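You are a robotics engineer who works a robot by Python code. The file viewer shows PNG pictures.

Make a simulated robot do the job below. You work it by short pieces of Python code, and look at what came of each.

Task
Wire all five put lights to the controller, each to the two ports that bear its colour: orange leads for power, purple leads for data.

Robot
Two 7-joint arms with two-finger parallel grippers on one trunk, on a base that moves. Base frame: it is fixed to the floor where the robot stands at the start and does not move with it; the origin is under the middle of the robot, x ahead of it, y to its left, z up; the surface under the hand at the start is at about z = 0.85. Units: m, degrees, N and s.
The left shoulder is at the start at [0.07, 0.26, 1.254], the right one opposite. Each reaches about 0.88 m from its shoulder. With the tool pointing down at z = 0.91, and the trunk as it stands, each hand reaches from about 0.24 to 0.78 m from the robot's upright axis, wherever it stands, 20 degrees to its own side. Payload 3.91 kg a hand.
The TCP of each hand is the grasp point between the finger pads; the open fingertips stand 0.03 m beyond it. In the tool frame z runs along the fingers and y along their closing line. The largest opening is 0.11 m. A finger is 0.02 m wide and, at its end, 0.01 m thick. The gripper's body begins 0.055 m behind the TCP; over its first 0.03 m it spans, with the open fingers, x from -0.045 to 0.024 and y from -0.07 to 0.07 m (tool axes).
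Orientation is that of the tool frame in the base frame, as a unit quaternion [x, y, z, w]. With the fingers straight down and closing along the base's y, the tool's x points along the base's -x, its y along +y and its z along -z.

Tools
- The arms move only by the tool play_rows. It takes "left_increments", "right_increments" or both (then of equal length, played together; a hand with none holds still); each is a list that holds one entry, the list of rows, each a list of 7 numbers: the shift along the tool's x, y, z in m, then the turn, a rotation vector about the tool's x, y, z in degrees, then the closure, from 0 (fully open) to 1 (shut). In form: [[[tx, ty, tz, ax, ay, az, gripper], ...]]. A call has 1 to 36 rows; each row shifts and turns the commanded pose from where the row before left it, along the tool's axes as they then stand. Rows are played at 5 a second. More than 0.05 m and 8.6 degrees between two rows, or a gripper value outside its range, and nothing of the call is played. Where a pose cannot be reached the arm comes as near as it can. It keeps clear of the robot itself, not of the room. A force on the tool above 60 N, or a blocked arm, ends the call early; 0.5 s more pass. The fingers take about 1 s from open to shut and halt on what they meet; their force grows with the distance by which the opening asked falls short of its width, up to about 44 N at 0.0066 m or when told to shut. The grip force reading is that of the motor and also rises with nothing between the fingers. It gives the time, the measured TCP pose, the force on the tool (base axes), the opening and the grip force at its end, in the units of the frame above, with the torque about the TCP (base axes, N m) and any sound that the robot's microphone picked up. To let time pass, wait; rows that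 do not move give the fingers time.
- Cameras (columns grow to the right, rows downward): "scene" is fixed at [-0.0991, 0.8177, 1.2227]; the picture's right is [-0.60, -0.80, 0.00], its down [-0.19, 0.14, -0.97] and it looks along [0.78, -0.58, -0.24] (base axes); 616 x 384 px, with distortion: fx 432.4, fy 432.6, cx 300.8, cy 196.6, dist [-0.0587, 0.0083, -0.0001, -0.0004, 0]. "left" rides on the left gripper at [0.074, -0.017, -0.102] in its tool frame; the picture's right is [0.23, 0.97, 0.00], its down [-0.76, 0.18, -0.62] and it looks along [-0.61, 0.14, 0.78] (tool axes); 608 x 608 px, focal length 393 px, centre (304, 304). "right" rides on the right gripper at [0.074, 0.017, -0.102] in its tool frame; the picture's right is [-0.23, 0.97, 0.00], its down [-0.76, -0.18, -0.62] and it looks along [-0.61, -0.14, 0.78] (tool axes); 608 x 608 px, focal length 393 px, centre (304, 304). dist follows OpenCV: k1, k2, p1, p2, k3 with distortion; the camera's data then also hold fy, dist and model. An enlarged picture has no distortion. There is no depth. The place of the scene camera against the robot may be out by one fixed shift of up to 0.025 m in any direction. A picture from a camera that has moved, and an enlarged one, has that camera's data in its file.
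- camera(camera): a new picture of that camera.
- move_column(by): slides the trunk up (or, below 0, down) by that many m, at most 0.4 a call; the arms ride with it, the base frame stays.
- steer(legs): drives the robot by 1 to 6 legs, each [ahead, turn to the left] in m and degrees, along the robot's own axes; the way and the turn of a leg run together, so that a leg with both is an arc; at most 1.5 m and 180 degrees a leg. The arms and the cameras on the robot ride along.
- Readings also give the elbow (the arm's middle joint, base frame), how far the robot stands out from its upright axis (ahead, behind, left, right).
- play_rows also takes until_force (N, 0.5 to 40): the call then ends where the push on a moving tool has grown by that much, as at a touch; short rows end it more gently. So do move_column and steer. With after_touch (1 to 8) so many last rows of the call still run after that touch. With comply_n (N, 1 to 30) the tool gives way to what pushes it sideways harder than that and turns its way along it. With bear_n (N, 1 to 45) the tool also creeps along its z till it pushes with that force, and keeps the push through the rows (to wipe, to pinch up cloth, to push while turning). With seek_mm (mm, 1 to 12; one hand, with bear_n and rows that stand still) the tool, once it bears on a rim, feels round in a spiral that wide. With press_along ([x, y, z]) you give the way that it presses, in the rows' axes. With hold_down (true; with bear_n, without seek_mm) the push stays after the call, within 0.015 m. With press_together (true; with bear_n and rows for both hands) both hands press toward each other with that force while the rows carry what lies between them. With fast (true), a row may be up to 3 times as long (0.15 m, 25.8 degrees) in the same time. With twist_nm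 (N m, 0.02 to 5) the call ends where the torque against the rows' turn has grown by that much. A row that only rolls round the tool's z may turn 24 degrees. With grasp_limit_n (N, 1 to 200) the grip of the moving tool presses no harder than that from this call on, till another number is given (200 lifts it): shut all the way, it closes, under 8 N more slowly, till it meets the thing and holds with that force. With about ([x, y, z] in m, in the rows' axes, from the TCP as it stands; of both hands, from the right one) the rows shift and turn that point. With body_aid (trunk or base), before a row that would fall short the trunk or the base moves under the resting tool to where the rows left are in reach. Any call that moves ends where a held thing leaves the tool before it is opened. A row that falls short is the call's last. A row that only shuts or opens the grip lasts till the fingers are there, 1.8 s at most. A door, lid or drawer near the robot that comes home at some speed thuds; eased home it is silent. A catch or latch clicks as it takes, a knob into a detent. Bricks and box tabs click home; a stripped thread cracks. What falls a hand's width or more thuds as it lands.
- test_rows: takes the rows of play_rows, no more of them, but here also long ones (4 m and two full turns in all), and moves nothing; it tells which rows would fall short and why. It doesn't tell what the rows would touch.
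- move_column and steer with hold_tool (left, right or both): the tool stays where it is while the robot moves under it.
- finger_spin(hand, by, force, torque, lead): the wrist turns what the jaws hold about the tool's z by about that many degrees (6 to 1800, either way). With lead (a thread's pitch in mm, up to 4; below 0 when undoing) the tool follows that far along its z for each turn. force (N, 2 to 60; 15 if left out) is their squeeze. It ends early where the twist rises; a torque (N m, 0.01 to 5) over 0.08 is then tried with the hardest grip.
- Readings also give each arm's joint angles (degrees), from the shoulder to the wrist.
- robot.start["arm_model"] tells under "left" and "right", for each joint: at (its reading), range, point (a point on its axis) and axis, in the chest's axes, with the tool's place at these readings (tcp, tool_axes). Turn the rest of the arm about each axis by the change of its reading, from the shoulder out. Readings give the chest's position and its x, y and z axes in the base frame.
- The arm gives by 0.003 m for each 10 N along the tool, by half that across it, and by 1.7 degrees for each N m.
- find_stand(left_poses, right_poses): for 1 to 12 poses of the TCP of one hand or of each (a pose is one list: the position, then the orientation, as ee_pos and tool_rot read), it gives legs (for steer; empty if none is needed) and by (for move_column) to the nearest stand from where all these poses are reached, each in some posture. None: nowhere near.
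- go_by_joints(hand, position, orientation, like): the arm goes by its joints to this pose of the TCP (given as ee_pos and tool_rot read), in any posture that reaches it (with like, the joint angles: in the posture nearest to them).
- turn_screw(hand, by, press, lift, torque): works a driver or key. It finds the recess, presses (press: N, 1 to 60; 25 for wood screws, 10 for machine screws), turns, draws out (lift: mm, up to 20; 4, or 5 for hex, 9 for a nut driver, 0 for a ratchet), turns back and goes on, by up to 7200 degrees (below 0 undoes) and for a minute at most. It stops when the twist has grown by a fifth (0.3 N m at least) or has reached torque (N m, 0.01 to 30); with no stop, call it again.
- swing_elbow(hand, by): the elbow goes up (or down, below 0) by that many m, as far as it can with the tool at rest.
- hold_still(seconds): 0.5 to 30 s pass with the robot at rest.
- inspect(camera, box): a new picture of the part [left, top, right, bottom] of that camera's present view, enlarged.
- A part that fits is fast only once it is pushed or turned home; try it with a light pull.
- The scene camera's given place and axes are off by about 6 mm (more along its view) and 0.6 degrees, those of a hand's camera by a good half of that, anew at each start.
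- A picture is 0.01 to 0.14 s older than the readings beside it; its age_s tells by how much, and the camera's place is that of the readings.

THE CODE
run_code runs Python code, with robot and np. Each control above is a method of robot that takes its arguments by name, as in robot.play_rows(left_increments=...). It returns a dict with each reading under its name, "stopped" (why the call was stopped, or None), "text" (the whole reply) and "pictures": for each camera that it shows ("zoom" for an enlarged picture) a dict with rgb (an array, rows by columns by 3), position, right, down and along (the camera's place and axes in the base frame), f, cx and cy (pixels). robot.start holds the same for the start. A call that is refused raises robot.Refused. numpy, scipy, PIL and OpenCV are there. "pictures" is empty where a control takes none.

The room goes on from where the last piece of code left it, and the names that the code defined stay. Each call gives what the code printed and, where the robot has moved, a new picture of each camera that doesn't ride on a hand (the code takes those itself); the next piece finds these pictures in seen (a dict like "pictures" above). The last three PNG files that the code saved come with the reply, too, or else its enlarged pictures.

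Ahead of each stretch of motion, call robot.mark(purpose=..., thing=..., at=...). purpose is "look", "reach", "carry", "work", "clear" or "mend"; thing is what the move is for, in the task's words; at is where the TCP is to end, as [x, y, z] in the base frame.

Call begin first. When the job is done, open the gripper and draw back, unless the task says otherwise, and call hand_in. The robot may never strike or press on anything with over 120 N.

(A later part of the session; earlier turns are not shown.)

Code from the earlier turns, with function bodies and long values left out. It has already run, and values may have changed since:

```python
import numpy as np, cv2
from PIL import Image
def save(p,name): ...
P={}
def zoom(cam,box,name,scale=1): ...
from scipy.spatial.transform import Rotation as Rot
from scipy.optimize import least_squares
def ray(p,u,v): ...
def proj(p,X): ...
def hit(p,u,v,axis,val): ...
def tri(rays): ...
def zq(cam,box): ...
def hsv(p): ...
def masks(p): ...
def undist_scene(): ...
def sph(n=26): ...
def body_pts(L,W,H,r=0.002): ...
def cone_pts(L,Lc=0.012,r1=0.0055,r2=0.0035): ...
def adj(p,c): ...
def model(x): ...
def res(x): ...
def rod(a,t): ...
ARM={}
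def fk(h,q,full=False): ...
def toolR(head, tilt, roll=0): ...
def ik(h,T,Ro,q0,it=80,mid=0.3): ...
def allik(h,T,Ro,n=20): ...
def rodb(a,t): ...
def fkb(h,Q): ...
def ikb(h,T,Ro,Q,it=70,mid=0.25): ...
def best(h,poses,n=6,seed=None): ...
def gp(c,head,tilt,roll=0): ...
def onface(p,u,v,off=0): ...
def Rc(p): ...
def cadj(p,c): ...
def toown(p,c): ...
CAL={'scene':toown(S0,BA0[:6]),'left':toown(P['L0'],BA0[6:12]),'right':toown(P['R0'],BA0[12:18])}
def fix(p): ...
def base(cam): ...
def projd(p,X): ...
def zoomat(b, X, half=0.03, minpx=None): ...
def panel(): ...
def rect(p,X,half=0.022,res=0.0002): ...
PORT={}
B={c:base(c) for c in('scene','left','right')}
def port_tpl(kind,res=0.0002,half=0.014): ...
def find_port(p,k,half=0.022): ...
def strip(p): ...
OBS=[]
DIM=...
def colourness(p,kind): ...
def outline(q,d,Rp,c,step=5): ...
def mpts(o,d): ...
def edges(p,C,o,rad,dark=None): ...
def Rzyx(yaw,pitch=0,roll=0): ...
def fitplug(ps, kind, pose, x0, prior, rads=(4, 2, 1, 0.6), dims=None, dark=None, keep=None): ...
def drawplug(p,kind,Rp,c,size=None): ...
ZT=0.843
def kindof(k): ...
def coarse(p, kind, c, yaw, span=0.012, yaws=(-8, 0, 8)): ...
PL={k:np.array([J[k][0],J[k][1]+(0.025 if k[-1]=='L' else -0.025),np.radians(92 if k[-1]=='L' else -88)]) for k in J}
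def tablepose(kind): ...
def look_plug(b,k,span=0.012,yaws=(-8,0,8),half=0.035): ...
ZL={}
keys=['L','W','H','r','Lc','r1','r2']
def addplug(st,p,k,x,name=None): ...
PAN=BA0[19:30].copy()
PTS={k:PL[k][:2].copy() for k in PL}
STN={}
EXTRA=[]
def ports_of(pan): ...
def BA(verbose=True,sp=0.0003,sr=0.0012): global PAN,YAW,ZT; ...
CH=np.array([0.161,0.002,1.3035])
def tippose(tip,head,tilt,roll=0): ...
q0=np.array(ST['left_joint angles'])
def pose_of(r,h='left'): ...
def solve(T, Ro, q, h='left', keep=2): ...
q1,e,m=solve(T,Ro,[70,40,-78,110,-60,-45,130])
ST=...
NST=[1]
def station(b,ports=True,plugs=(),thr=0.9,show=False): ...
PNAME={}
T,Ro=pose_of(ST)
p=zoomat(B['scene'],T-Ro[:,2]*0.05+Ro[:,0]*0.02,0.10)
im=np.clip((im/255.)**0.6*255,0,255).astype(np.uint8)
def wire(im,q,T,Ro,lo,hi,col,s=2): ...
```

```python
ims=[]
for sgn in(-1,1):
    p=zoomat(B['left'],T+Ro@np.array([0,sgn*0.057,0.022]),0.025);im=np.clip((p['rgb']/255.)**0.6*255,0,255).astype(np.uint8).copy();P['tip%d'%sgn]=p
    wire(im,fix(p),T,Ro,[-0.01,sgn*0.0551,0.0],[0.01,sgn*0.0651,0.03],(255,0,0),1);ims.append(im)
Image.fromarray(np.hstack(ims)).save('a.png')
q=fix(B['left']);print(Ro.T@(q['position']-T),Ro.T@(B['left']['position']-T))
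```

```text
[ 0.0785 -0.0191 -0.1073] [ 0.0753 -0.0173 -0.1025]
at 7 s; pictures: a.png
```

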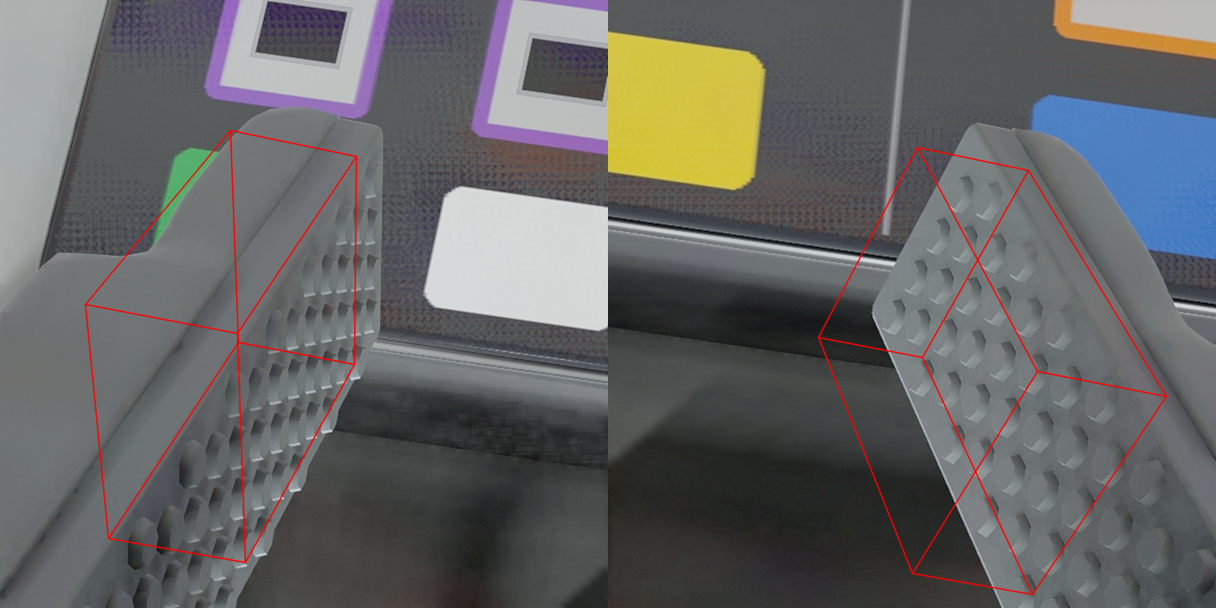

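```python
READ={'left0':pose_of(robot.start),'right0':pose_of(robot.start,'right'),'left1':(np.array([0.4863,0.4394,1.3111]),Rot.from_quat([-0.001,1,0,-0.001]).as_matrix()),'right1':(np.array([0.6187,0.0191,1.3414]),Rot.from_quat([-0.002,1,0.002,0]).as_matrix()),'left2':pose_of(ST)}
for st,(T_,R_) in READ.items():
    p=[o[1] for o in OBS if o[0]==st][0]
    print(st,R_.T@(p['position']-T_),np.degrees(Rot.from_matrix(R_.T@Rc(p)).as_rotvec()))
for i in range(2):
    b=base('left');print(b['position'],b['along'],b['right'])
print(B['left']['position'],B['left']['along'])
print(robot.test_rows(left_increments=[[[0,0,0,0,0,0,0]]]))
```

```text
left0 [ 0.0729 -0.0169 -0.1015] [-32.5169 -25.679   73.7483]
right0 [ 0.0744  0.0178 -0.1017] [-27.3444 -34.6196  98.6874]
left1 [ 0.0731 -0.0167 -0.1019] [-32.5563 -25.9269  73.7814]
right1 [ 0.074   0.0184 -0.1017] [-27.3073 -34.6456  98.6963]
left2 [ 0.0753 -0.0173 -0.1025] [-32.459  -25.8365  73.7811]
[0.6163 0.2036 1.0477] [ 0.9842  0.0083 -0.1765] [-0.0356  0.9878 -0.1518]
[0.6163 0.2036 1.0477] [ 0.9842  0.0083 -0.1765] [-0.0356  0.9878 -0.1518]
[0.6163 0.2036 1.0477] [ 0.9842  0.0083 -0.1765]
{'stopped': None, 'text': 'every row is in reach', 'every row is in reach': '', 'pictures': {}}
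at 7 s; pictures: scene
```

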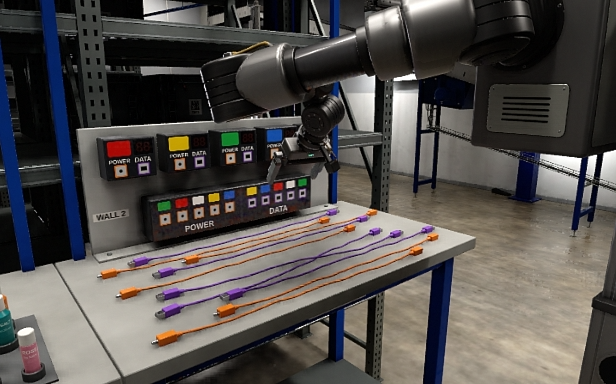

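```python
MR=Rot.from_rotvec(np.radians([-32.51,-25.81,73.77])).as_matrix();MP=np.array([0.074,-0.017,-0.102])
def tool_of(p):
    R_=Rc(p)@MR.T;return p['position']-R_@MP,R_
TIPS=[(P['tip-1'],[0.01,-0.0551,0.031],(383,126)),(P['tip-1'],[-0.01,-0.0551,0.031],(380,338)),(P['tip1'],[0.01,0.0551,0.031],(368,122)),(P['tip1'],[-0.01,0.0551,0.031],(262,313))]
def tipres(cal,pan,zt):
    r=[]
    for p,X,uv in TIPS:
        T_,R_=tool_of(p);q=cadj(p,cal['left']);W=T_+R_@np.array(X);z=(W-q['position'])@q['along'];r.extend((proj(q,W)-uv)/p['f']*z/0.001)
    return np.array(r)
print(tipres(CAL,0,0));EXTRA[:]=[tipres];s=BA(sp=0.0006,sr=0.0015);print(tipres(CAL,0,0));print({k:(v*1000).round(2) for k,v in STN.items()})
from scipy.interpolate import PchipInterpolator
def rows_between(poses,grips):
    rows=[]
    for (T0,R0_),(T1,R1),g in zip(poses[:-1],poses[1:],grips):
        rows.append([*(R0_.T@(T1-T0)).tolist(),*np.degrees(Rot.from_matrix(R0_.T@R1).as_rotvec()).tolist(),float(np.clip(g,0,1))])
    return rows
def angles(Ro):
    # heading, tilt, roll of toolR
    y=Ro[:,1];s=least_squares(lambda a:Rot.from_matrix(toolR(*a).T@Ro).as_rotvec(),[np.degrees(np.arctan2(-y[0],y[1])),35,0]);return s.x
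GP=np.array([0,0,0.03])
def now():
    b=base('left');B['left']=b;return tool_of(b)
def plan(way,g0,g1=None,v=0.04,w=7.5,gspan=(0,1),ease=True,ref=GP,start=None,nmin=1):
    # way: list of [x,y,z,heading,tilt,roll] of the tool point ref; a smooth path from the present pose
    T0,R0_=start or now();W=np.array([np.r_[T0+R0_@ref,angles(R0_)]]+[np.array(a,float) for a in way])
    d=np.diff(W,axis=0);u=np.r_[0,np.cumsum(np.maximum(np.maximum(np.linalg.norm(d[:,:3],axis=1)/v,np.linalg.norm(d[:,3:],axis=1)/w),0.3))]
    f=PchipInterpolator(u,W) if len(W)>2 else (lambda s:W[0]+np.outer(s/u[-1],W[1]-W[0]))
    uu=np.linspace(0,u[-1],400);F=f(uu);dd=np.diff(F,axis=0);c=np.r_[0,np.cumsum(np.maximum(np.linalg.norm(dd[:,:3],axis=1)/v,np.linalg.norm(dd[:,3:],axis=1)/w)+1e-9)]
    n=max(nmin,int(np.ceil(c[-1]+(1.5 if ease and c[-1]>0.8 else 0))));k=np.arange(n)
    wt=np.minimum(1,np.minimum((k+1)/2.,(n-k)/2.6)) if ease else np.ones(n);s=np.r_[0,np.cumsum(wt)]/wt.sum()
    A=f(np.interp(s*c[-1],c,uu));poses=[(T0,R0_)]
    for a in A[1:]: R_=toolR(*a[3:]);poses.append((a[:3]-R_@ref,R_))
    g1=g0 if g1 is None else g1;gr=g0+(g1-g0)*np.clip(((k+1)/n-gspan[0])/(gspan[1]-gspan[0]),0,1)
    return rows_between(poses,gr),poses
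def clos(gap): return 1-gap/0.11
# clearance of the hand from the panel
def boxpts(lo,hi,st=0.006):
    g=[np.linspace(a,b,max(2,int((b-a)/st)+1)) for a,b in zip(lo,hi)];G=np.stack(np.meshgrid(*g,indexing='ij'),-1).reshape(-1,3)
    return G[((G==lo)|(G==hi)).any(1)]
def handpts(gap):
    h=gap/2;camc=MP+MR@np.array([0,0,-0.003])
    return {'finger':np.vstack([boxpts([-0.01,s*h,-0.002],[0.01,s*(h+0.0105),0.031],0.004) if s>0 else boxpts([-0.01,-h-0.0105,-0.002],[0.01,-h,0.031],0.004) for s in(1,-1)]),
     'shank':boxpts([-0.012,-h-0.016,-0.055],[0.012,h+0.016,-0.002]),
     'body':np.vstack([boxpts([-0.024,-0.062,-0.10],[0.024,0.062,-0.055]),boxpts([-0.045,-0.04,-0.135],[0.04,0.04,-0.058]),boxpts([-0.045,-0.045,-0.235],[0.045,0.045,-0.135],0.01)]),
     'cam':boxpts([-0.017]*3,[0.017]*3)@MR.T+camc}
DONE=[]
def obstacles():
    # boxes in panel axes (n from the face, t from its middle, z)
    zc,zl=PAN[3],PAN[6];O={'ctrl':([0,-0.241,zc-0.05],[0.05,0.241,zc+0.05]),'board':([0.048,-0.37,ZT],[0.06,0.37,1.14]),'flange':([0.012,-0.37,ZT],[0.05,0.37,ZT+0.005]),'table':([-0.45,-0.47,ZT-0.04],[0.3,1.0,ZT])}
    for i in range(5): c=(2-i)*PAN[8];O['light%d'%i]=([0,c-0.055,zl-0.02],[0.05,c+0.055,zl+0.07])
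    for k in DONE:
        c=topanel(PORT[k]);O[k]=([-0.04,c[1]-0.008,c[2]-0.008],[0,c[1]+0.008,c[2]+0.008])
    return O
def topanel(X):
    n,t,Z=panel();d=np.array(X)-[PAN[0],PAN[1],0];return np.stack([d@n,d@t,d[...,2]],-1)
def clearance(poses,gap,skip=(),top=4):
    H=handpts(gap);O=obstacles();out={}
    for i,(T_,R_) in enumerate(poses):
        for hn,pts in H.items():
            W=topanel(pts@R_.T+T_)
            for on,(lo,hi) in O.items():
                if on in skip: continue
                e=np.maximum(np.array(lo)-W,W-np.array(hi));d=(np.linalg.norm(np.maximum(e,0),axis=1)+np.minimum(e.max(1),0)).min()
                if d<out.get((hn,on),(9,))[0]: out[hn,on]=(d,i)
    return [(k[0],k[1],round(float(v[0])*1000,1),v[1]) for k,v in sorted(out.items(),key=lambda a:a[1][0])[:top]]
LOG=[]
def play(rows,**kw):
    global ST
    ST=robot.play_rows(left_increments=[rows],**kw);LOG.append(ST);T_,R_=now();Te,Re=pose_of(ST)
    print('t',ST['clock'],'stop',ST['stopped'],'tip',(T_+R_@GP).round(4),angles(R_).round(1),'F',ST['left_force'],'gap',ST['left_finger_gap'],ST['left_finger_force'],'q',np.round(ST['left_joint angles']),'ee-cam',(R_.T@(Te-T_)*1000).round(1))
    std=('clock','left_','right_','trunk','robot x','stands','chest')
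    for l in ST['text'].split('\n'):
        if not l.startswith(std): print('  |',l)
    return ST
def test(rows): return robot.test_rows(left_increments=[rows])['text']
for k in PL: PL[k][:2]=PTS[k]
print(PL['10R'],topanel(np.r_[PL['10R'][:2],0]))
rows,poses=plan([[0.82,0.04,0.93,0,37,0],[0.858,-0.004,ZT+0.045,2,35,0]],0,1,gspan=(0,0.7))
print(len(rows),test(rows),clearance(poses[-4:],0.0),clearance(poses[:5],0.11))
```

```text
[-2.5156  0.9806 -2.6087  0.9006 -4.7819  0.6619 -4.5905  0.7905]
n 95 rms 0.18 max 0.5 ('scene', '10R')
scene [-1.73 12.    1.42 -0.36  3.53  6.97] [1.53 1.16 1.7  0.53 1.48 0.59]
left [-4.15  0.44 -4.1  -3.62  1.5   5.27] [0.56 0.63 1.02 2.14 1.54 1.3 ]
right [ 0.32 -1.    6.93  4.87  1.54  0.84] [1.06 1.35 1.23 2.15 1.64 1.66]
pan [ 0.8681  0.2876  0.029   0.9224  0.043   0.0681  1.0476 -0.      0.1351  0.0499  0.    ] [1.23 0.8  1.71 1.09 0.08 0.16 0.98 0.27 0.24 0.15 0.15]
ZT 0.8472 0.0012
[ 0.1947 -0.0515  0.1278  0.0809 -0.6728 -0.1642 -0.5771  0.1406]
{'left0': array([-0.29,  0.37,  0.18, -1.59, -0.48,  0.75]), 'left1': array([ 0.32, -0.14, -0.78,  0.73,  0.81, -0.34]), 'right0': array([ 0.34, -0.11,  0.34,  0.58,  0.49,  0.69]), 'right1': array([-0.31,  0.03, -0.01,  0.01, -0.27, -0.57]), 'left2': array([ 0.02, -0.18,  0.03,  0.26,  0.27,  0.26])}
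[ 0.8461 -0.0086 -1.5034] [-0.0306 -0.2954  0.    ]
8 every row is in reach [('finger', 'ctrl', 36.1, 2), ('body', 'ctrl', 38.3, 3), ('finger', 'table', 38.4, 3), ('shank', 'ctrl', 43.7, 3)] [('finger', 'ctrl', 63.3, 4), ('shank', 'ctrl', 83.1, 4), ('finger', 'light3', 91.5, 3), ('shank', 'light3', 91.8, 4)]
at 7 s; pictures: scene
```

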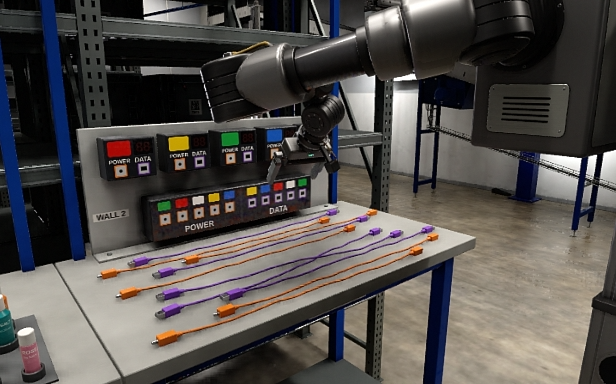

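```python
robot.mark(purpose='reach',thing='rear purple lead',at=poses[-1][0].tolist())
play(rows);print(poses[-1][0]+poses[-1][1]@GP)
save(B['left'],'l.png')
station(B['left'],plugs=['10R']);s=BA(sp=0.0006,sr=0.0015)
T,Ro=now();p=zoomat(B['scene'],T,0.07);im=cv2.resize(p['rgb'],None,fx=2,fy=2,interpolation=cv2.INTER_CUBIC)
wire(im,fix(p),T,Ro,[-0.01,-0.01,-0.05],[0.01,0.01,0.031],(255,0,0));Image.fromarray(im).save('a.png')
```

```text
t 9.4 stop None tip [ 0.8578 -0.0047  0.8922] [ 1.8 35.2  0.1] F [-0.1, 0.1, -0.5] gap 0.0 33.1 q [ 74.  -4. -95.  55. -56. -41. 140.] ee-cam [ 0.4 -0.5 -1.1]
  | left joints allow a turn about the tool's z of: [130.0, -160.0]
[ 0.858  -0.004   0.8922]
left3 []
n 95 rms 0.18 max 0.5 ('scene', '10R')
scene [-1.73 12.    1.42 -0.36  3.53  6.97] [1.53 1.16 1.7  0.53 1.48 0.59]
left [-4.15  0.44 -4.1  -3.62  1.5   5.27] [0.56 0.63 1.02 2.14 1.54 1.3 ]
right [ 0.32 -1.    6.93  4.87  1.54  0.84] [1.06 1.35 1.23 2.15 1.64 1.66]
pan [ 0.8681  0.2876  0.029   0.9224  0.043   0.0681  1.0476 -0.      0.1351  0.0499  0.    ] [1.23 0.8  1.71 1.09 0.08 0.16 0.98 0.27 0.24 0.15 0.15]
ZT 0.8472 0.0012
at 9 s; pictures: scene, l.png, a.png
```

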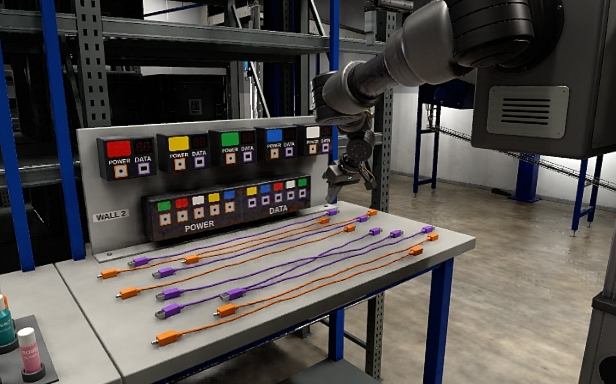

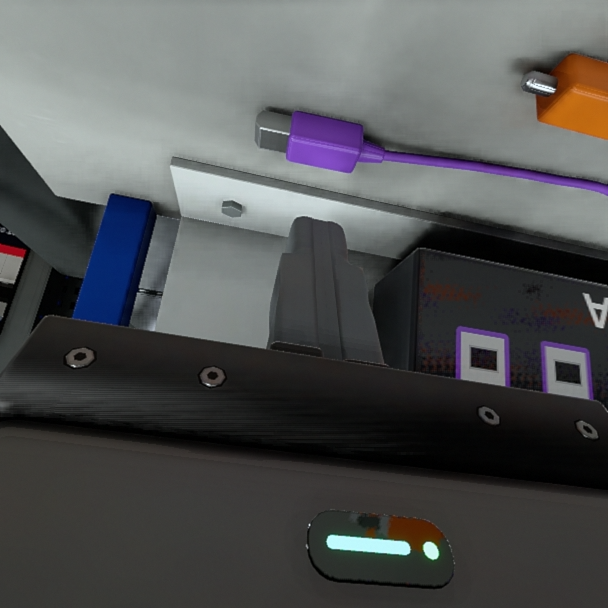

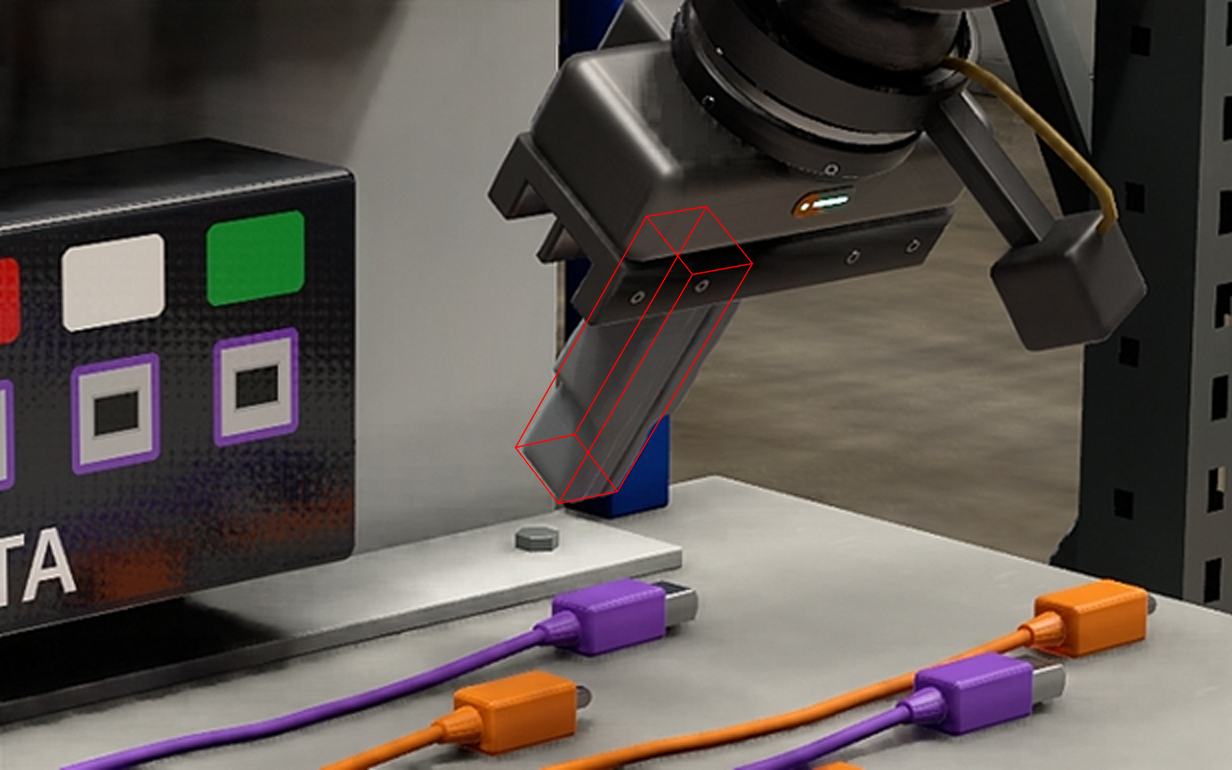

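```python
o=look_plug(B['left'],'10R',0.008,(0,),half=0.032);p,x,inf=o;print(x-PL['10R'],inf)
xx,inf=fitplug([p],'D',tablepose('D'),np.r_[x,[DIM['D'][a] for a in keys]],np.r_[0.01,0.01,0.3,0.002,0.002,0.002,0.0005,0.002,0.001,0.001],rads=(1.5,1,0.7),dims=lambda x:dict(zip(keys,x[3:])));print(xx[:3],(xx[3:]*1000).round(2),inf['frac'],inf['med'])
im=cv2.resize(drawplug(p,'D',*tablepose('D')(x)),None,fx=2,fy=2,interpolation=cv2.INTER_CUBIC);Rp,c=tablepose('D')(x)
wire(im,fix(p),c,Rp,[0.0142,-0.0062,-0.0042],[0.0272,0.0062,0.0042],(255,0,0));Image.fromarray(im).save('a.png');P['10R']=p
for k in('cDgreen','cDwhite'):
    pp=zoomat(B['left'],PORT[k],0.028);X,s=find_port(pp,k);print(k,s,(X-PORT[k])*1000)
```

```text
[0.0007 0.0012 0.0065] {'n': 171, 'frac': 0.72, 'med': 0.153, 'sd': array([0.   , 0.   , 0.003])}
[ 0.8466 -0.0075 -1.5031] [28.11 15.34 13.64  1.84 10.94  4.6   2.82] 0.99 0.028
cDgreen 0.892248 [-0.0219  0.754   0.1823]
cDwhite 0.8949881 [-0.0202  0.6951  0.1725]
at 9 s; pictures: a.png
```

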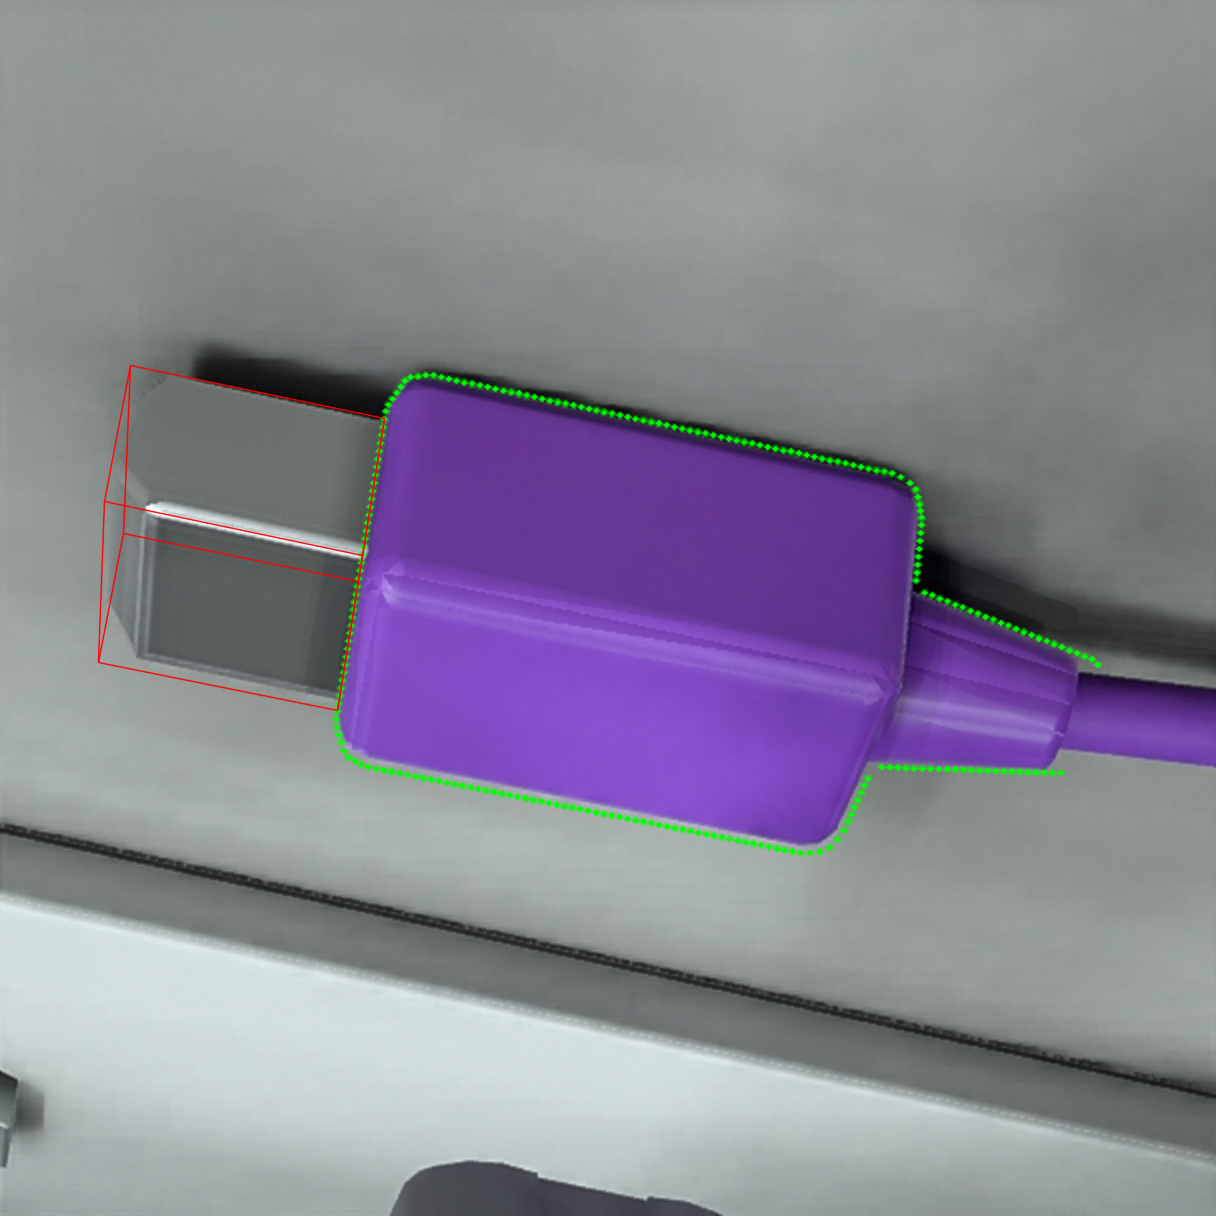

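```python
for kd in'PD': DIM[kd].update(L=0.028,W=0.015,H=0.014,r=0.0018,Lc=0.010,r1=0.0046,r2=0.0029)
for kd in'PD':
    out=[]
    for (c,k),(p,x,inf) in ZL.items():
        if kindof(k)!=kd or (c=='scene' and k[-1]=='L' and kd=='D'): continue
        x=coarse(p,kd,tablepose(kd)(np.r_[PTS[k],0])[1],PL[k][2],0.008,(0,))
        xx,inf=fitplug([p],kd,tablepose(kd),np.r_[x,[DIM[kd][a] for a in keys]],np.r_[0.01,0.01,0.03,0.002,0.002,0.002,0.0003,0.0002,0.001,0.001],rads=(2,1.5,1,0.7),dims=lambda x:dict(zip(keys,x[3:])))
        if inf['frac']>0.9: out.append((c,xx[3:]))
    for c in('scene','left','right'): print(kd,c,(np.median([o[1] for o in out if o[0]==c],0)*1000).round(2))
x,inf=fitplug([P['10R']],'D',tablepose('D'),PL['10R'],np.array([0.01,0.01,0.3]),rads=(2,1,0.7));print(x,inf)
```

```text
P scene [28.25 15.31 14.58  1.97 10.    4.6   3.03]
P left [28.24 14.98 14.65  2.1  10.    4.71  3.16]
P right [28.28 15.17 15.18  2.05 10.    4.66  3.07]
D scene [28.47 14.68 14.39  1.8  10.    4.6   2.9 ]
D left [27.82 14.79 14.47  1.92 10.    4.55  3.04]
D right [28.03 14.99 14.11  1.82 10.    4.53  2.99]
[ 0.847  -0.0075 -1.504 ] {'n': 171, 'frac': 1.0, 'med': 0.037, 'sd': array([0.    , 0.    , 0.0023])}
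at 9 s; pictures: none, as the robot has not moved
```

```python
addplug('left3',P['10R'],'10R',x)
for k in('cDgreen','cDwhite'):
    pp=zoomat(B['left'],PORT[k],0.028);X,s=find_port(pp,k);OBS.append(('left3',strip(pp),k,proj(fix(pp),X)))
s=BA(sp=0.0006,sr=0.0015)
_hp=handpts
def handpts(gap):
    H=_hp(gap);H['body']=np.vstack([H['body'],boxpts([-0.045,-0.062,-0.075],[0.024,0.062,-0.055])]);return H
x,inf=fitplug([P['10R']],'D',tablepose('D'),PL['10R'],np.array([0.01,0.01,0.3]),rads=(2,1,0.7));print(x)
xs=x[0]+0.0075+0.003+0.008+0.0076;z=ZT+0.009
rA,pA=plan([[xs-0.001,x[1]+0.003,z+0.014,3,35,0],[xs,x[1]+0.003,z,3,35,0]],1,v=0.015)
rB,pB=plan([[xs-0.037,x[1]+0.003,z,12,35,0]],1,v=0.008,start=pA[-1])
rC,pC=plan([[xs-0.036,x[1]+0.002,z+0.022,10,35,0],[0.805,-0.015,z+0.04,-35,35,0],[0.811,-0.009,z+0.032,-76,35,5]],1,clos(0.028),start=pB[-1],gspan=(0.25,0.8))
for rr,pp,g in((rA,pA,0),(rB,pB,0),(rC,pC,0.028)): print(len(rr),clearance(pp,g))
print(test(rA+rB+rC))
for ro in(5,-5): print(ro,toolR(-76,35,ro)[:,2])
```

```text
n 98 rms 0.17 max 0.5 ('scene', '10R')
scene [-1.33 11.8   1.69 -0.41  2.93  6.78] [1.46 0.99 1.53 0.53 1.31 0.54]
left [-4.25  0.48 -4.22 -3.61  2.04  5.01] [0.55 0.6  1.02 1.95 1.38 1.19]
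right [ 0.62 -0.9   7.05  4.99  1.92  0.4 ] [0.99 1.28 1.21 2.1  1.59 1.58]
pan [0.8679 0.288  0.0296 0.9226 0.043  0.068  1.0478 0.     0.135  0.0499 0.    ] [1.04 0.7  1.55 0.84 0.06 0.14 0.8  0.27 0.17 0.14 0.14]
ZT 0.8475 0.0009
[ 0.8466 -0.0076 -1.503 ]
5 [('finger', 'table', 2.4, 5), ('finger', 'flange', 11.2, 5), ('body', 'ctrl', 17.0, 5), ('shank', 'table', 28.3, 5)]
7 [('finger', 'table', 2.4, 4), ('finger', 'flange', 11.2, 0), ('body', 'ctrl', 17.0, 0), ('shank', 'table', 28.3, 4)]
14 [('finger', 'table', 2.4, 0), ('body', 'ctrl', 20.6, 14), ('shank', 'table', 28.3, 0), ('body', 'light4', 29.9, 14)]
every row is in reach
5 [ 0.208  -0.5393 -0.816 ]
-5 [ 0.0695 -0.5738 -0.816 ]
at 9 s; pictures: scene, 163_zoom.png, 164_zoom.png
```

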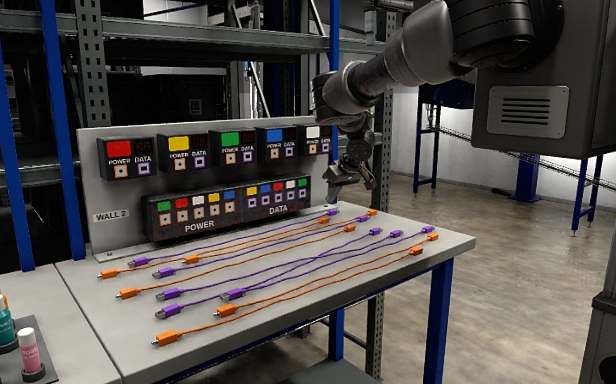

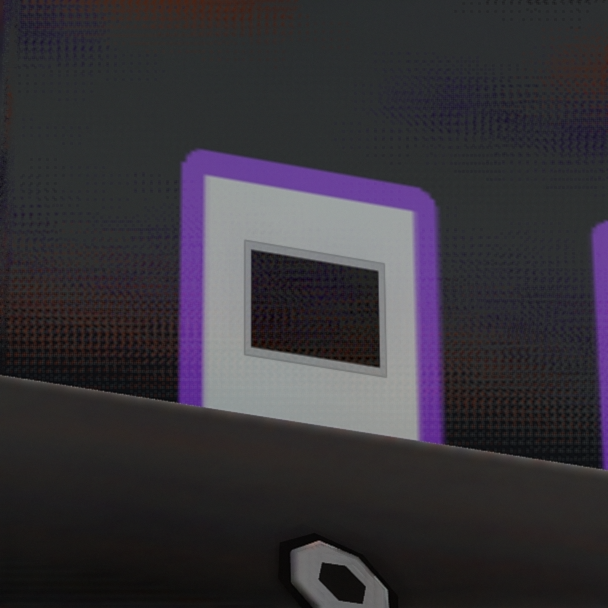

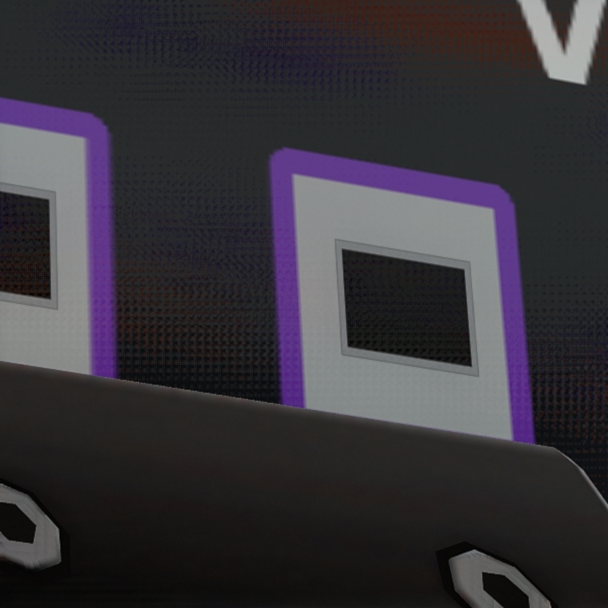

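```python
robot.mark(purpose='work',thing='rear purple lead',at=pB[-1][0].tolist())
play(rA+rB)
p1=B['left']
rC,pC=plan([[xs-0.036,x[1]+0.002,z+0.022,10,35,0],[0.805,-0.015,z+0.04,-35,35,0],[0.811,-0.009,z+0.032,-76,35,5]],1,clos(0.028),gspan=(0.25,0.8))
save(p1,'l.png');p=zoomat(B['scene'],pB[-1][0],0.07);save(p,'a.png')
```

```text
t 12.1 stop None tip [ 0.8353 -0.0055  0.8568] [11.9 34.8 -0.1] F [0.2, -0.6, 1.2] gap 0.0 32.4 q [ 69.  -8. -94.  50. -58. -46. 149.] ee-cam [ 0.4  0.7 -2.4]
  | left joints allow a turn about the tool's z of: [360.0, -150.0]
at 12 s; pictures: scene, l.png, a.png
```

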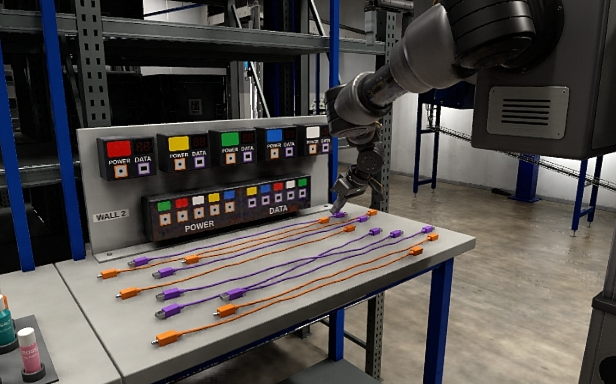

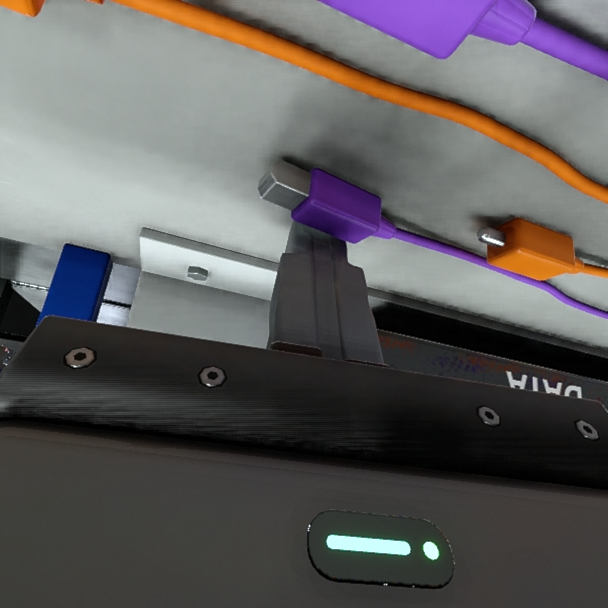

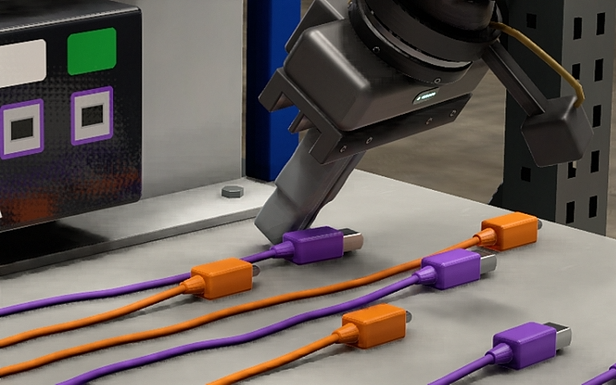

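```python
PL['10R']=np.array([0.813,-0.008,np.radians(-85)])
for c in('left','right','scene'):
    o=look_plug(B[c],'10R',0.012,(-16,-8,0,8,16),half=0.032);print(c,o[1][:2],np.degrees(o[1][2]),o[2])
    if c=='left': xl=o[1];Image.fromarray(drawplug(o[0],'D',*tablepose('D')(xl))).save('a.png')
PL['10R']=xl
def grasp_way(x,tilt=35,roll=0,dyaw=0,gap=0.026,back=0.001,lift=0.0015):
    # fingertip point for a plug lying at x: the lowest finger edge `lift` over the table, the pad's middle `back` behind the body's middle
    hd=np.degrees(x[2])+dyaw;Ro=toolR(hd,tilt,roll)
    low=min((Ro@np.array([0.01,s*(gap/2+0.008),0.001]))[2] for s in(1,-1))
    z=ZT+lift-low;zc=ZT+0.007;u=np.array([np.cos(x[2]),np.sin(x[2]),0]);t=np.radians(tilt)
    # the pad's part on the plug is a triangle; put its centroid near the body's middle
    h=ZT+0.014-(z-0.01*np.sin(t));cen=-0.01*np.cos(t)+(min(h/np.tan(t),0.02*np.cos(t))-h*np.tan(t))/3
    c=np.array([x[0],x[1],0])-u*(back+cen);side=Rot.from_euler('z',hd,degrees=True).apply([0,1,0])
    c=c-side*np.sin(np.radians(roll))*(z-zc-0.002)
    return np.array([c[0],c[1],z,hd,tilt,roll])
def waypose(w): R_=toolR(*w[3:]);return np.array(w[:3])-R_@GP,R_
for ro,dy in((0,0),(0,8),(5,0),(5,8),(8,10)):
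    w=grasp_way(xl,35,ro,dy);print(ro,dy,w,clearance([waypose(w)],0.026))
```

```text
left [ 0.8109 -0.0079] -96.9098110574864 {'n': 128, 'frac': 0.84, 'med': 0.105, 'sd': array([0.    , 0.0001, 0.0032])}
right [ 0.801 -0.02 ] -101.0 {'n': 0, 'frac': 0.0, 'med': 9, 'sd': array([0.01, 0.01, 0.3 ])}
scene [ 0.8134 -0.0086] -99.40298340790518 {'n': 50, 'frac': 0.86, 'med': 0.096, 'sd': array([0.0001, 0.0001, 0.0122])}
0 0 [  0.8104  -0.0124   0.8555 -96.9098  35.       0.    ] [('body', 'ctrl', -9.0, 0), ('body', 'light3', -6.4, 0), ('finger', 'table', 1.5, 0), ('body', 'light4', 8.2, 0)]
0 8 [  0.8104  -0.0124   0.8555 -88.9098  35.       0.    ] [('finger', 'table', 1.5, 0), ('body', 'ctrl', 3.4, 0), ('body', 'light3', 19.4, 0), ('body', 'light4', 20.5, 0)]
5 0 [  0.8102  -0.0127   0.8573 -96.9098  35.       5.    ] [('body', 'ctrl', -0.7, 0), ('finger', 'table', 1.3, 0), ('body', 'light3', 10.4, 0), ('body', 'light4', 23.2, 0)]
5 8 [  0.8102  -0.0127   0.8573 -88.9098  35.       5.    ] [('finger', 'table', 1.3, 0), ('body', 'ctrl', 8.9, 0), ('shank', 'table', 26.6, 0), ('body', 'light3', 34.3, 0)]
8 10 [  0.81    -0.013    0.8584 -86.9098  35.       8.    ] [('finger', 'table', 1.2, 0), ('body', 'ctrl', 14.8, 0), ('shank', 'table', 26.0, 0), ('body', 'light4', 46.1, 0)]
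at 12 s; pictures: a.png
```

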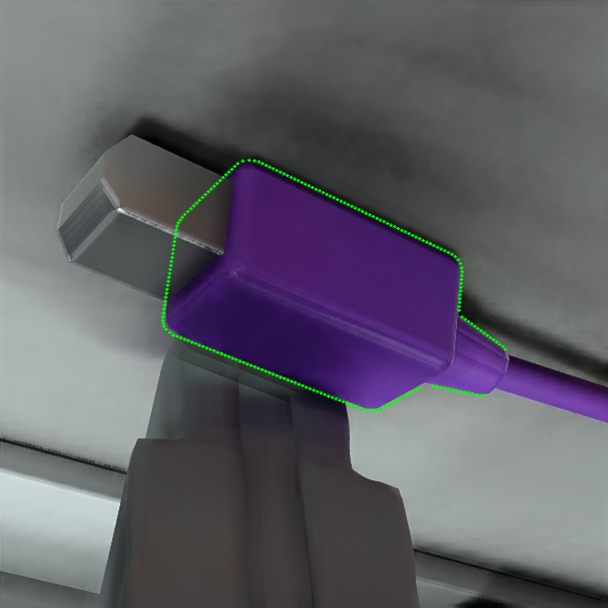

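```python
w=grasp_way(xl,35,5,9);hov=w+[0,0,0.028,0,0,0]
rC,pC=plan([[xs-0.036,-0.006,z+0.022,10,35,0],[0.803,-0.016,z+0.038,-40,35,2],hov],1,clos(0.026),gspan=(0.25,0.8))
print(clearance(pC,0.026),test(rC))
robot.mark(purpose='reach',thing='rear purple lead',at=waypose(w)[0].tolist())
play(rC);print(hov)
save(B['left'],'l.png')
o=look_plug(B['left'],'10R',0.008,(-8,0,8),half=0.03);print(o[1][:2],np.degrees(o[1][2]),o[2]);Image.fromarray(drawplug(o[0],'D',*tablepose('D')(o[1]))).save('a.png');xl=o[1]
o2=look_plug(B['scene'],'10R',0.008,(-8,0,8),half=0.03);print(o2[1][:2],np.degrees(o2[1][2]),o2[2])
```

```text
[('finger', 'table', 2.8, 0), ('body', 'ctrl', 10.1, 16), ('body', 'light4', 23.2, 16), ('shank', 'table', 28.7, 0)] every row is in reach
t 15.9 stop None tip [ 0.8093 -0.0127  0.887 ] [-87.6  35.1   4.9] F [-0.2, -0.6, 0.2] gap 0.026 0.0 q [  81.    8. -114.   58.  -30.   20.   62.] ee-cam [0.7 0.8 1.6]
  | left joints allow a turn about the tool's z of: [260.0, -200.0]
[  0.8102  -0.0127   0.8853 -87.9098  35.       5.    ]
[ 0.8105 -0.0116] -97.33807178527408 {'n': 142, 'frac': 0.97, 'med': 0.109, 'sd': array([0.    , 0.0001, 0.0019])}
[ 0.813  -0.0087] -96.96504968375913 {'n': 51, 'frac': 0.96, 'med': 0.082, 'sd': array([0.0001, 0.0001, 0.009 ])}
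at 16 s; pictures: scene, l.png, a.png
```

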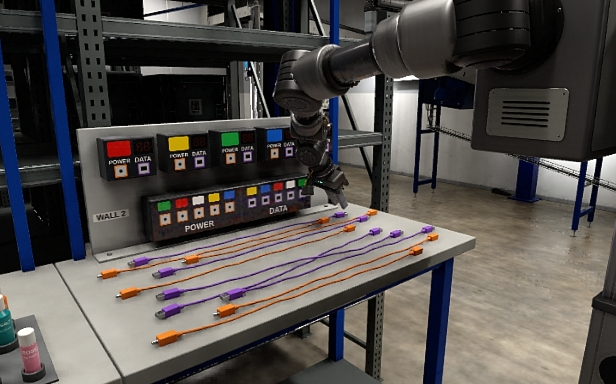

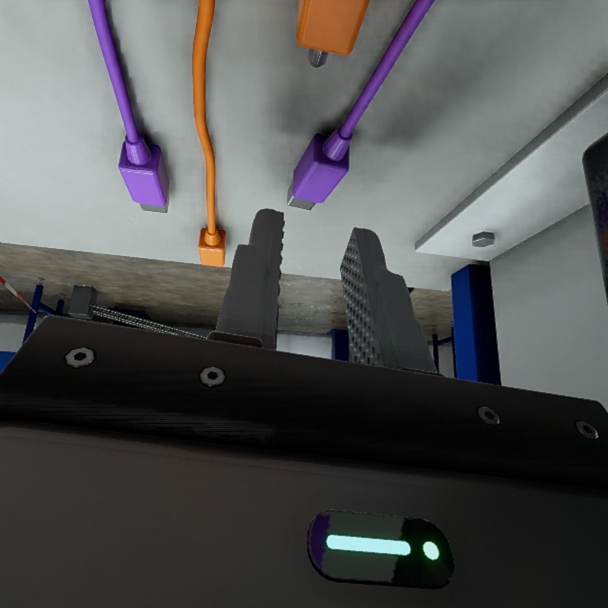

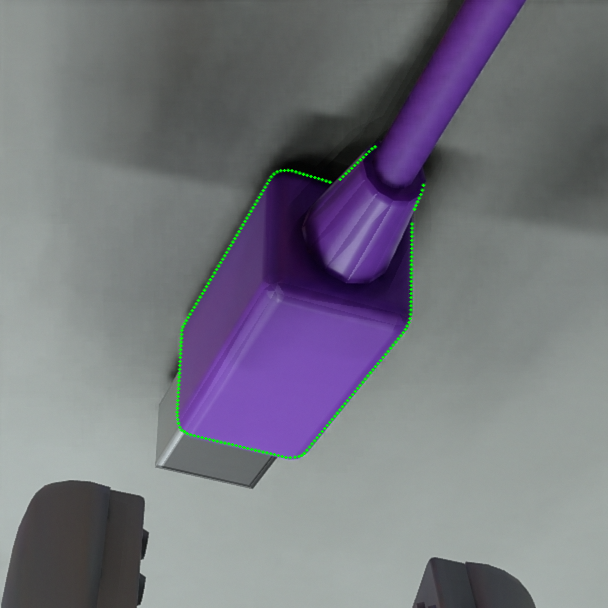

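```python
def freepose(kd): return lambda x:(Rzyx(x[2]),np.array([x[0],x[1],ZT+DIM[kd]['H']/2+x[3]]))
x4,inf=fitplug([o[0]],'D',freepose('D'),np.r_[xl,0],np.array([0.01,0.01,0.3,0.002]),rads=(1,0.7,0.5));print(x4,np.degrees(x4[2]),inf)
for k in('7R','8R'):
    PL[k][:2]=PTS[k];oo=look_plug(B['left'],k,0.01,(0,),half=0.03);kd=kindof(k)
    xx,inf=fitplug([oo[0]],kd,freepose(kd),np.r_[oo[1],0],np.array([0.01,0.01,0.3,0.002]),rads=(1,0.7,0.5));print(k,oo[1]-PL[k],xx-np.r_[PL[k],0],inf)
T,Ro=now();p=zoomat(B['scene'],T+Ro@GP,0.04);im=cv2.resize(p['rgb'],None,fx=2,fy=2,interpolation=cv2.INTER_CUBIC)
wire(im,fix(p),T,Ro,[-0.01,0.013,-0.0],[0.01,0.023,0.031],(255,0,0));wire(im,fix(p),T,Ro,[-0.01,-0.013,-0.0],[0.01,-0.023,0.031],(255,0,0));Image.fromarray(im).save('a.png')
```

```text
[ 0.81   -0.0099 -1.6893  0.0013] -96.78695788026309 {'n': 139, 'frac': 1.0, 'med': 0.025, 'sd': array([0.    , 0.0002, 0.0021, 0.0001])}
7R [-0.0027 -0.0044  0.0095] [-0.002  -0.0015 -0.0025  0.0016] {'n': 125, 'frac': 0.94, 'med': 0.034, 'sd': array([0.0001, 0.0003, 0.0026, 0.0002])}
8R [-0.0022 -0.006   0.0073] [-0.002  -0.0004 -0.0068  0.0021] {'n': 106, 'frac': 0.97, 'med': 0.052, 'sd': array([0.    , 0.0007, 0.0028, 0.0003])}
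at 16 s; pictures: a.png
```

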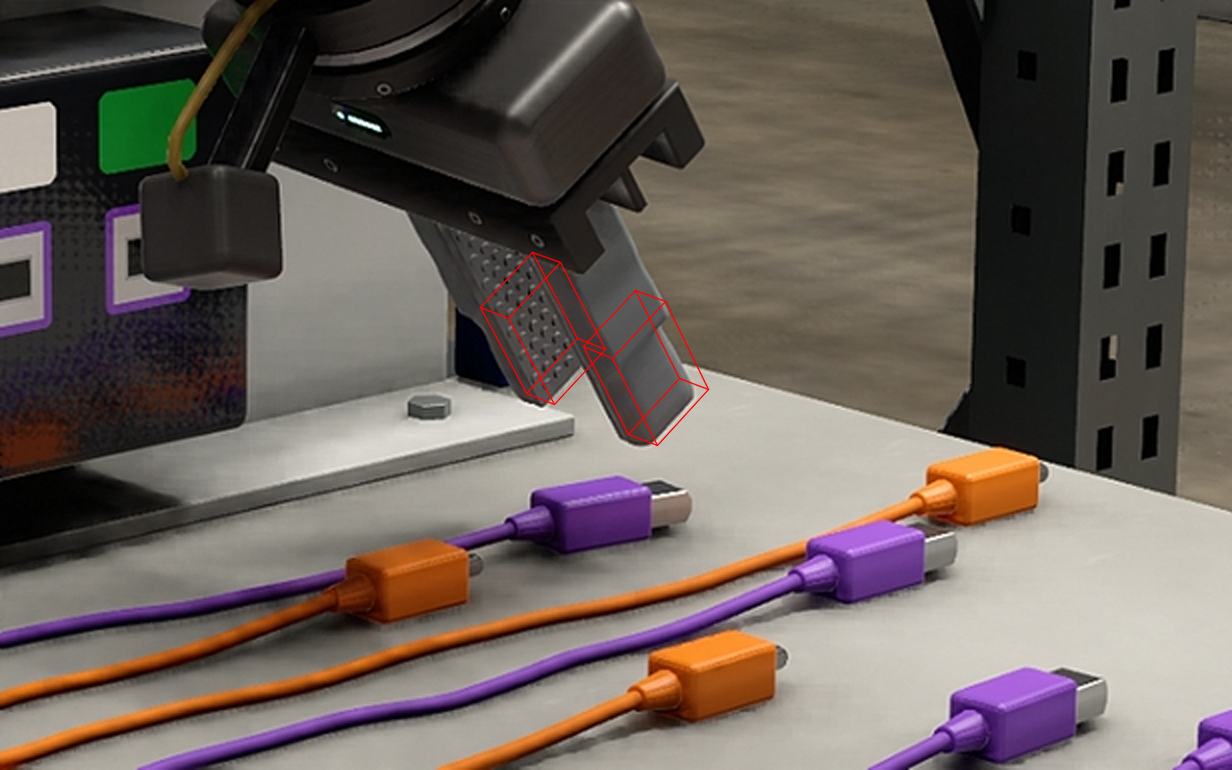

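```python
w=grasp_way(x4,35,5,9)+[0,0,x4[3],0,0,0]
rows,poses=plan([w],clos(0.026),v=0.012);print(len(rows),clearance(poses,0.026))
play(rows+[[0,0,0,0,0,0,1.0]])
save(B['left'],'l.png')
def held_pose(T,Ro):
    # x: plug middle in tool axes (3), then yaw, pitch, roll against the nominal hold
    Rn=toolR(0,HT[0]).T
    return lambda x:(Ro@Rn@Rzyx(x[3],x[4],x[5]),T+Ro@x[:3])
HT=[35]
T,Ro=now();Tg,Rg=poses[-1];c0=Rg.T@(freepose('D')(x4)[1]-Tg);c0[1]=0;print(c0)
p=zoomat(B['left'],T+Ro@c0,0.022);P['h']=p
xh,inf=fitplug([p],'D',held_pose(T,Ro),np.r_[c0,0,0,0],np.array([0.002,0.001,0.002,0.03,0.05,0.03]),rads=(2,1,0.7,0.5));print(xh[:3]*1000,np.degrees(xh[3:]),inf)
Image.fromarray(cv2.resize(drawplug(p,'D',*held_pose(T,Ro)(xh)),None,fx=1.6,fy=1.6)).save('a.png')
p=zoomat(B['scene'],T+Ro@GP,0.04);save(p,'b.png')
```

```text
4 [('finger', 'table', 2.6, 4), ('body', 'ctrl', 11.1, 4), ('body', 'light4', 22.8, 0), ('shank', 'table', 27.9, 4)]
t 17.8 stop None tip [ 0.8097 -0.0135  0.8579] [-88.3  34.7   5.2] F [1.0, 0.1, 0.5] gap 0.0137 43.8 q [  79.    6. -117.   54.  -28.   21.   61.] ee-cam [-0.4 -0.4  0. ]
  | left joints allow a turn about the tool's z of: [260.0, -210.0]
[0.0056 0.     0.0297]
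[ 4.961   0.2235 29.2196] [ 0.6555 -1.6245  0.2993] {'n': 97, 'frac': 0.75, 'med': 0.036, 'sd': array([0.0002, 0.0001, 0.0005, 0.0039, 0.0068, 0.0077])}
at 18 s; pictures: scene, l.png, a.png, b.png
```

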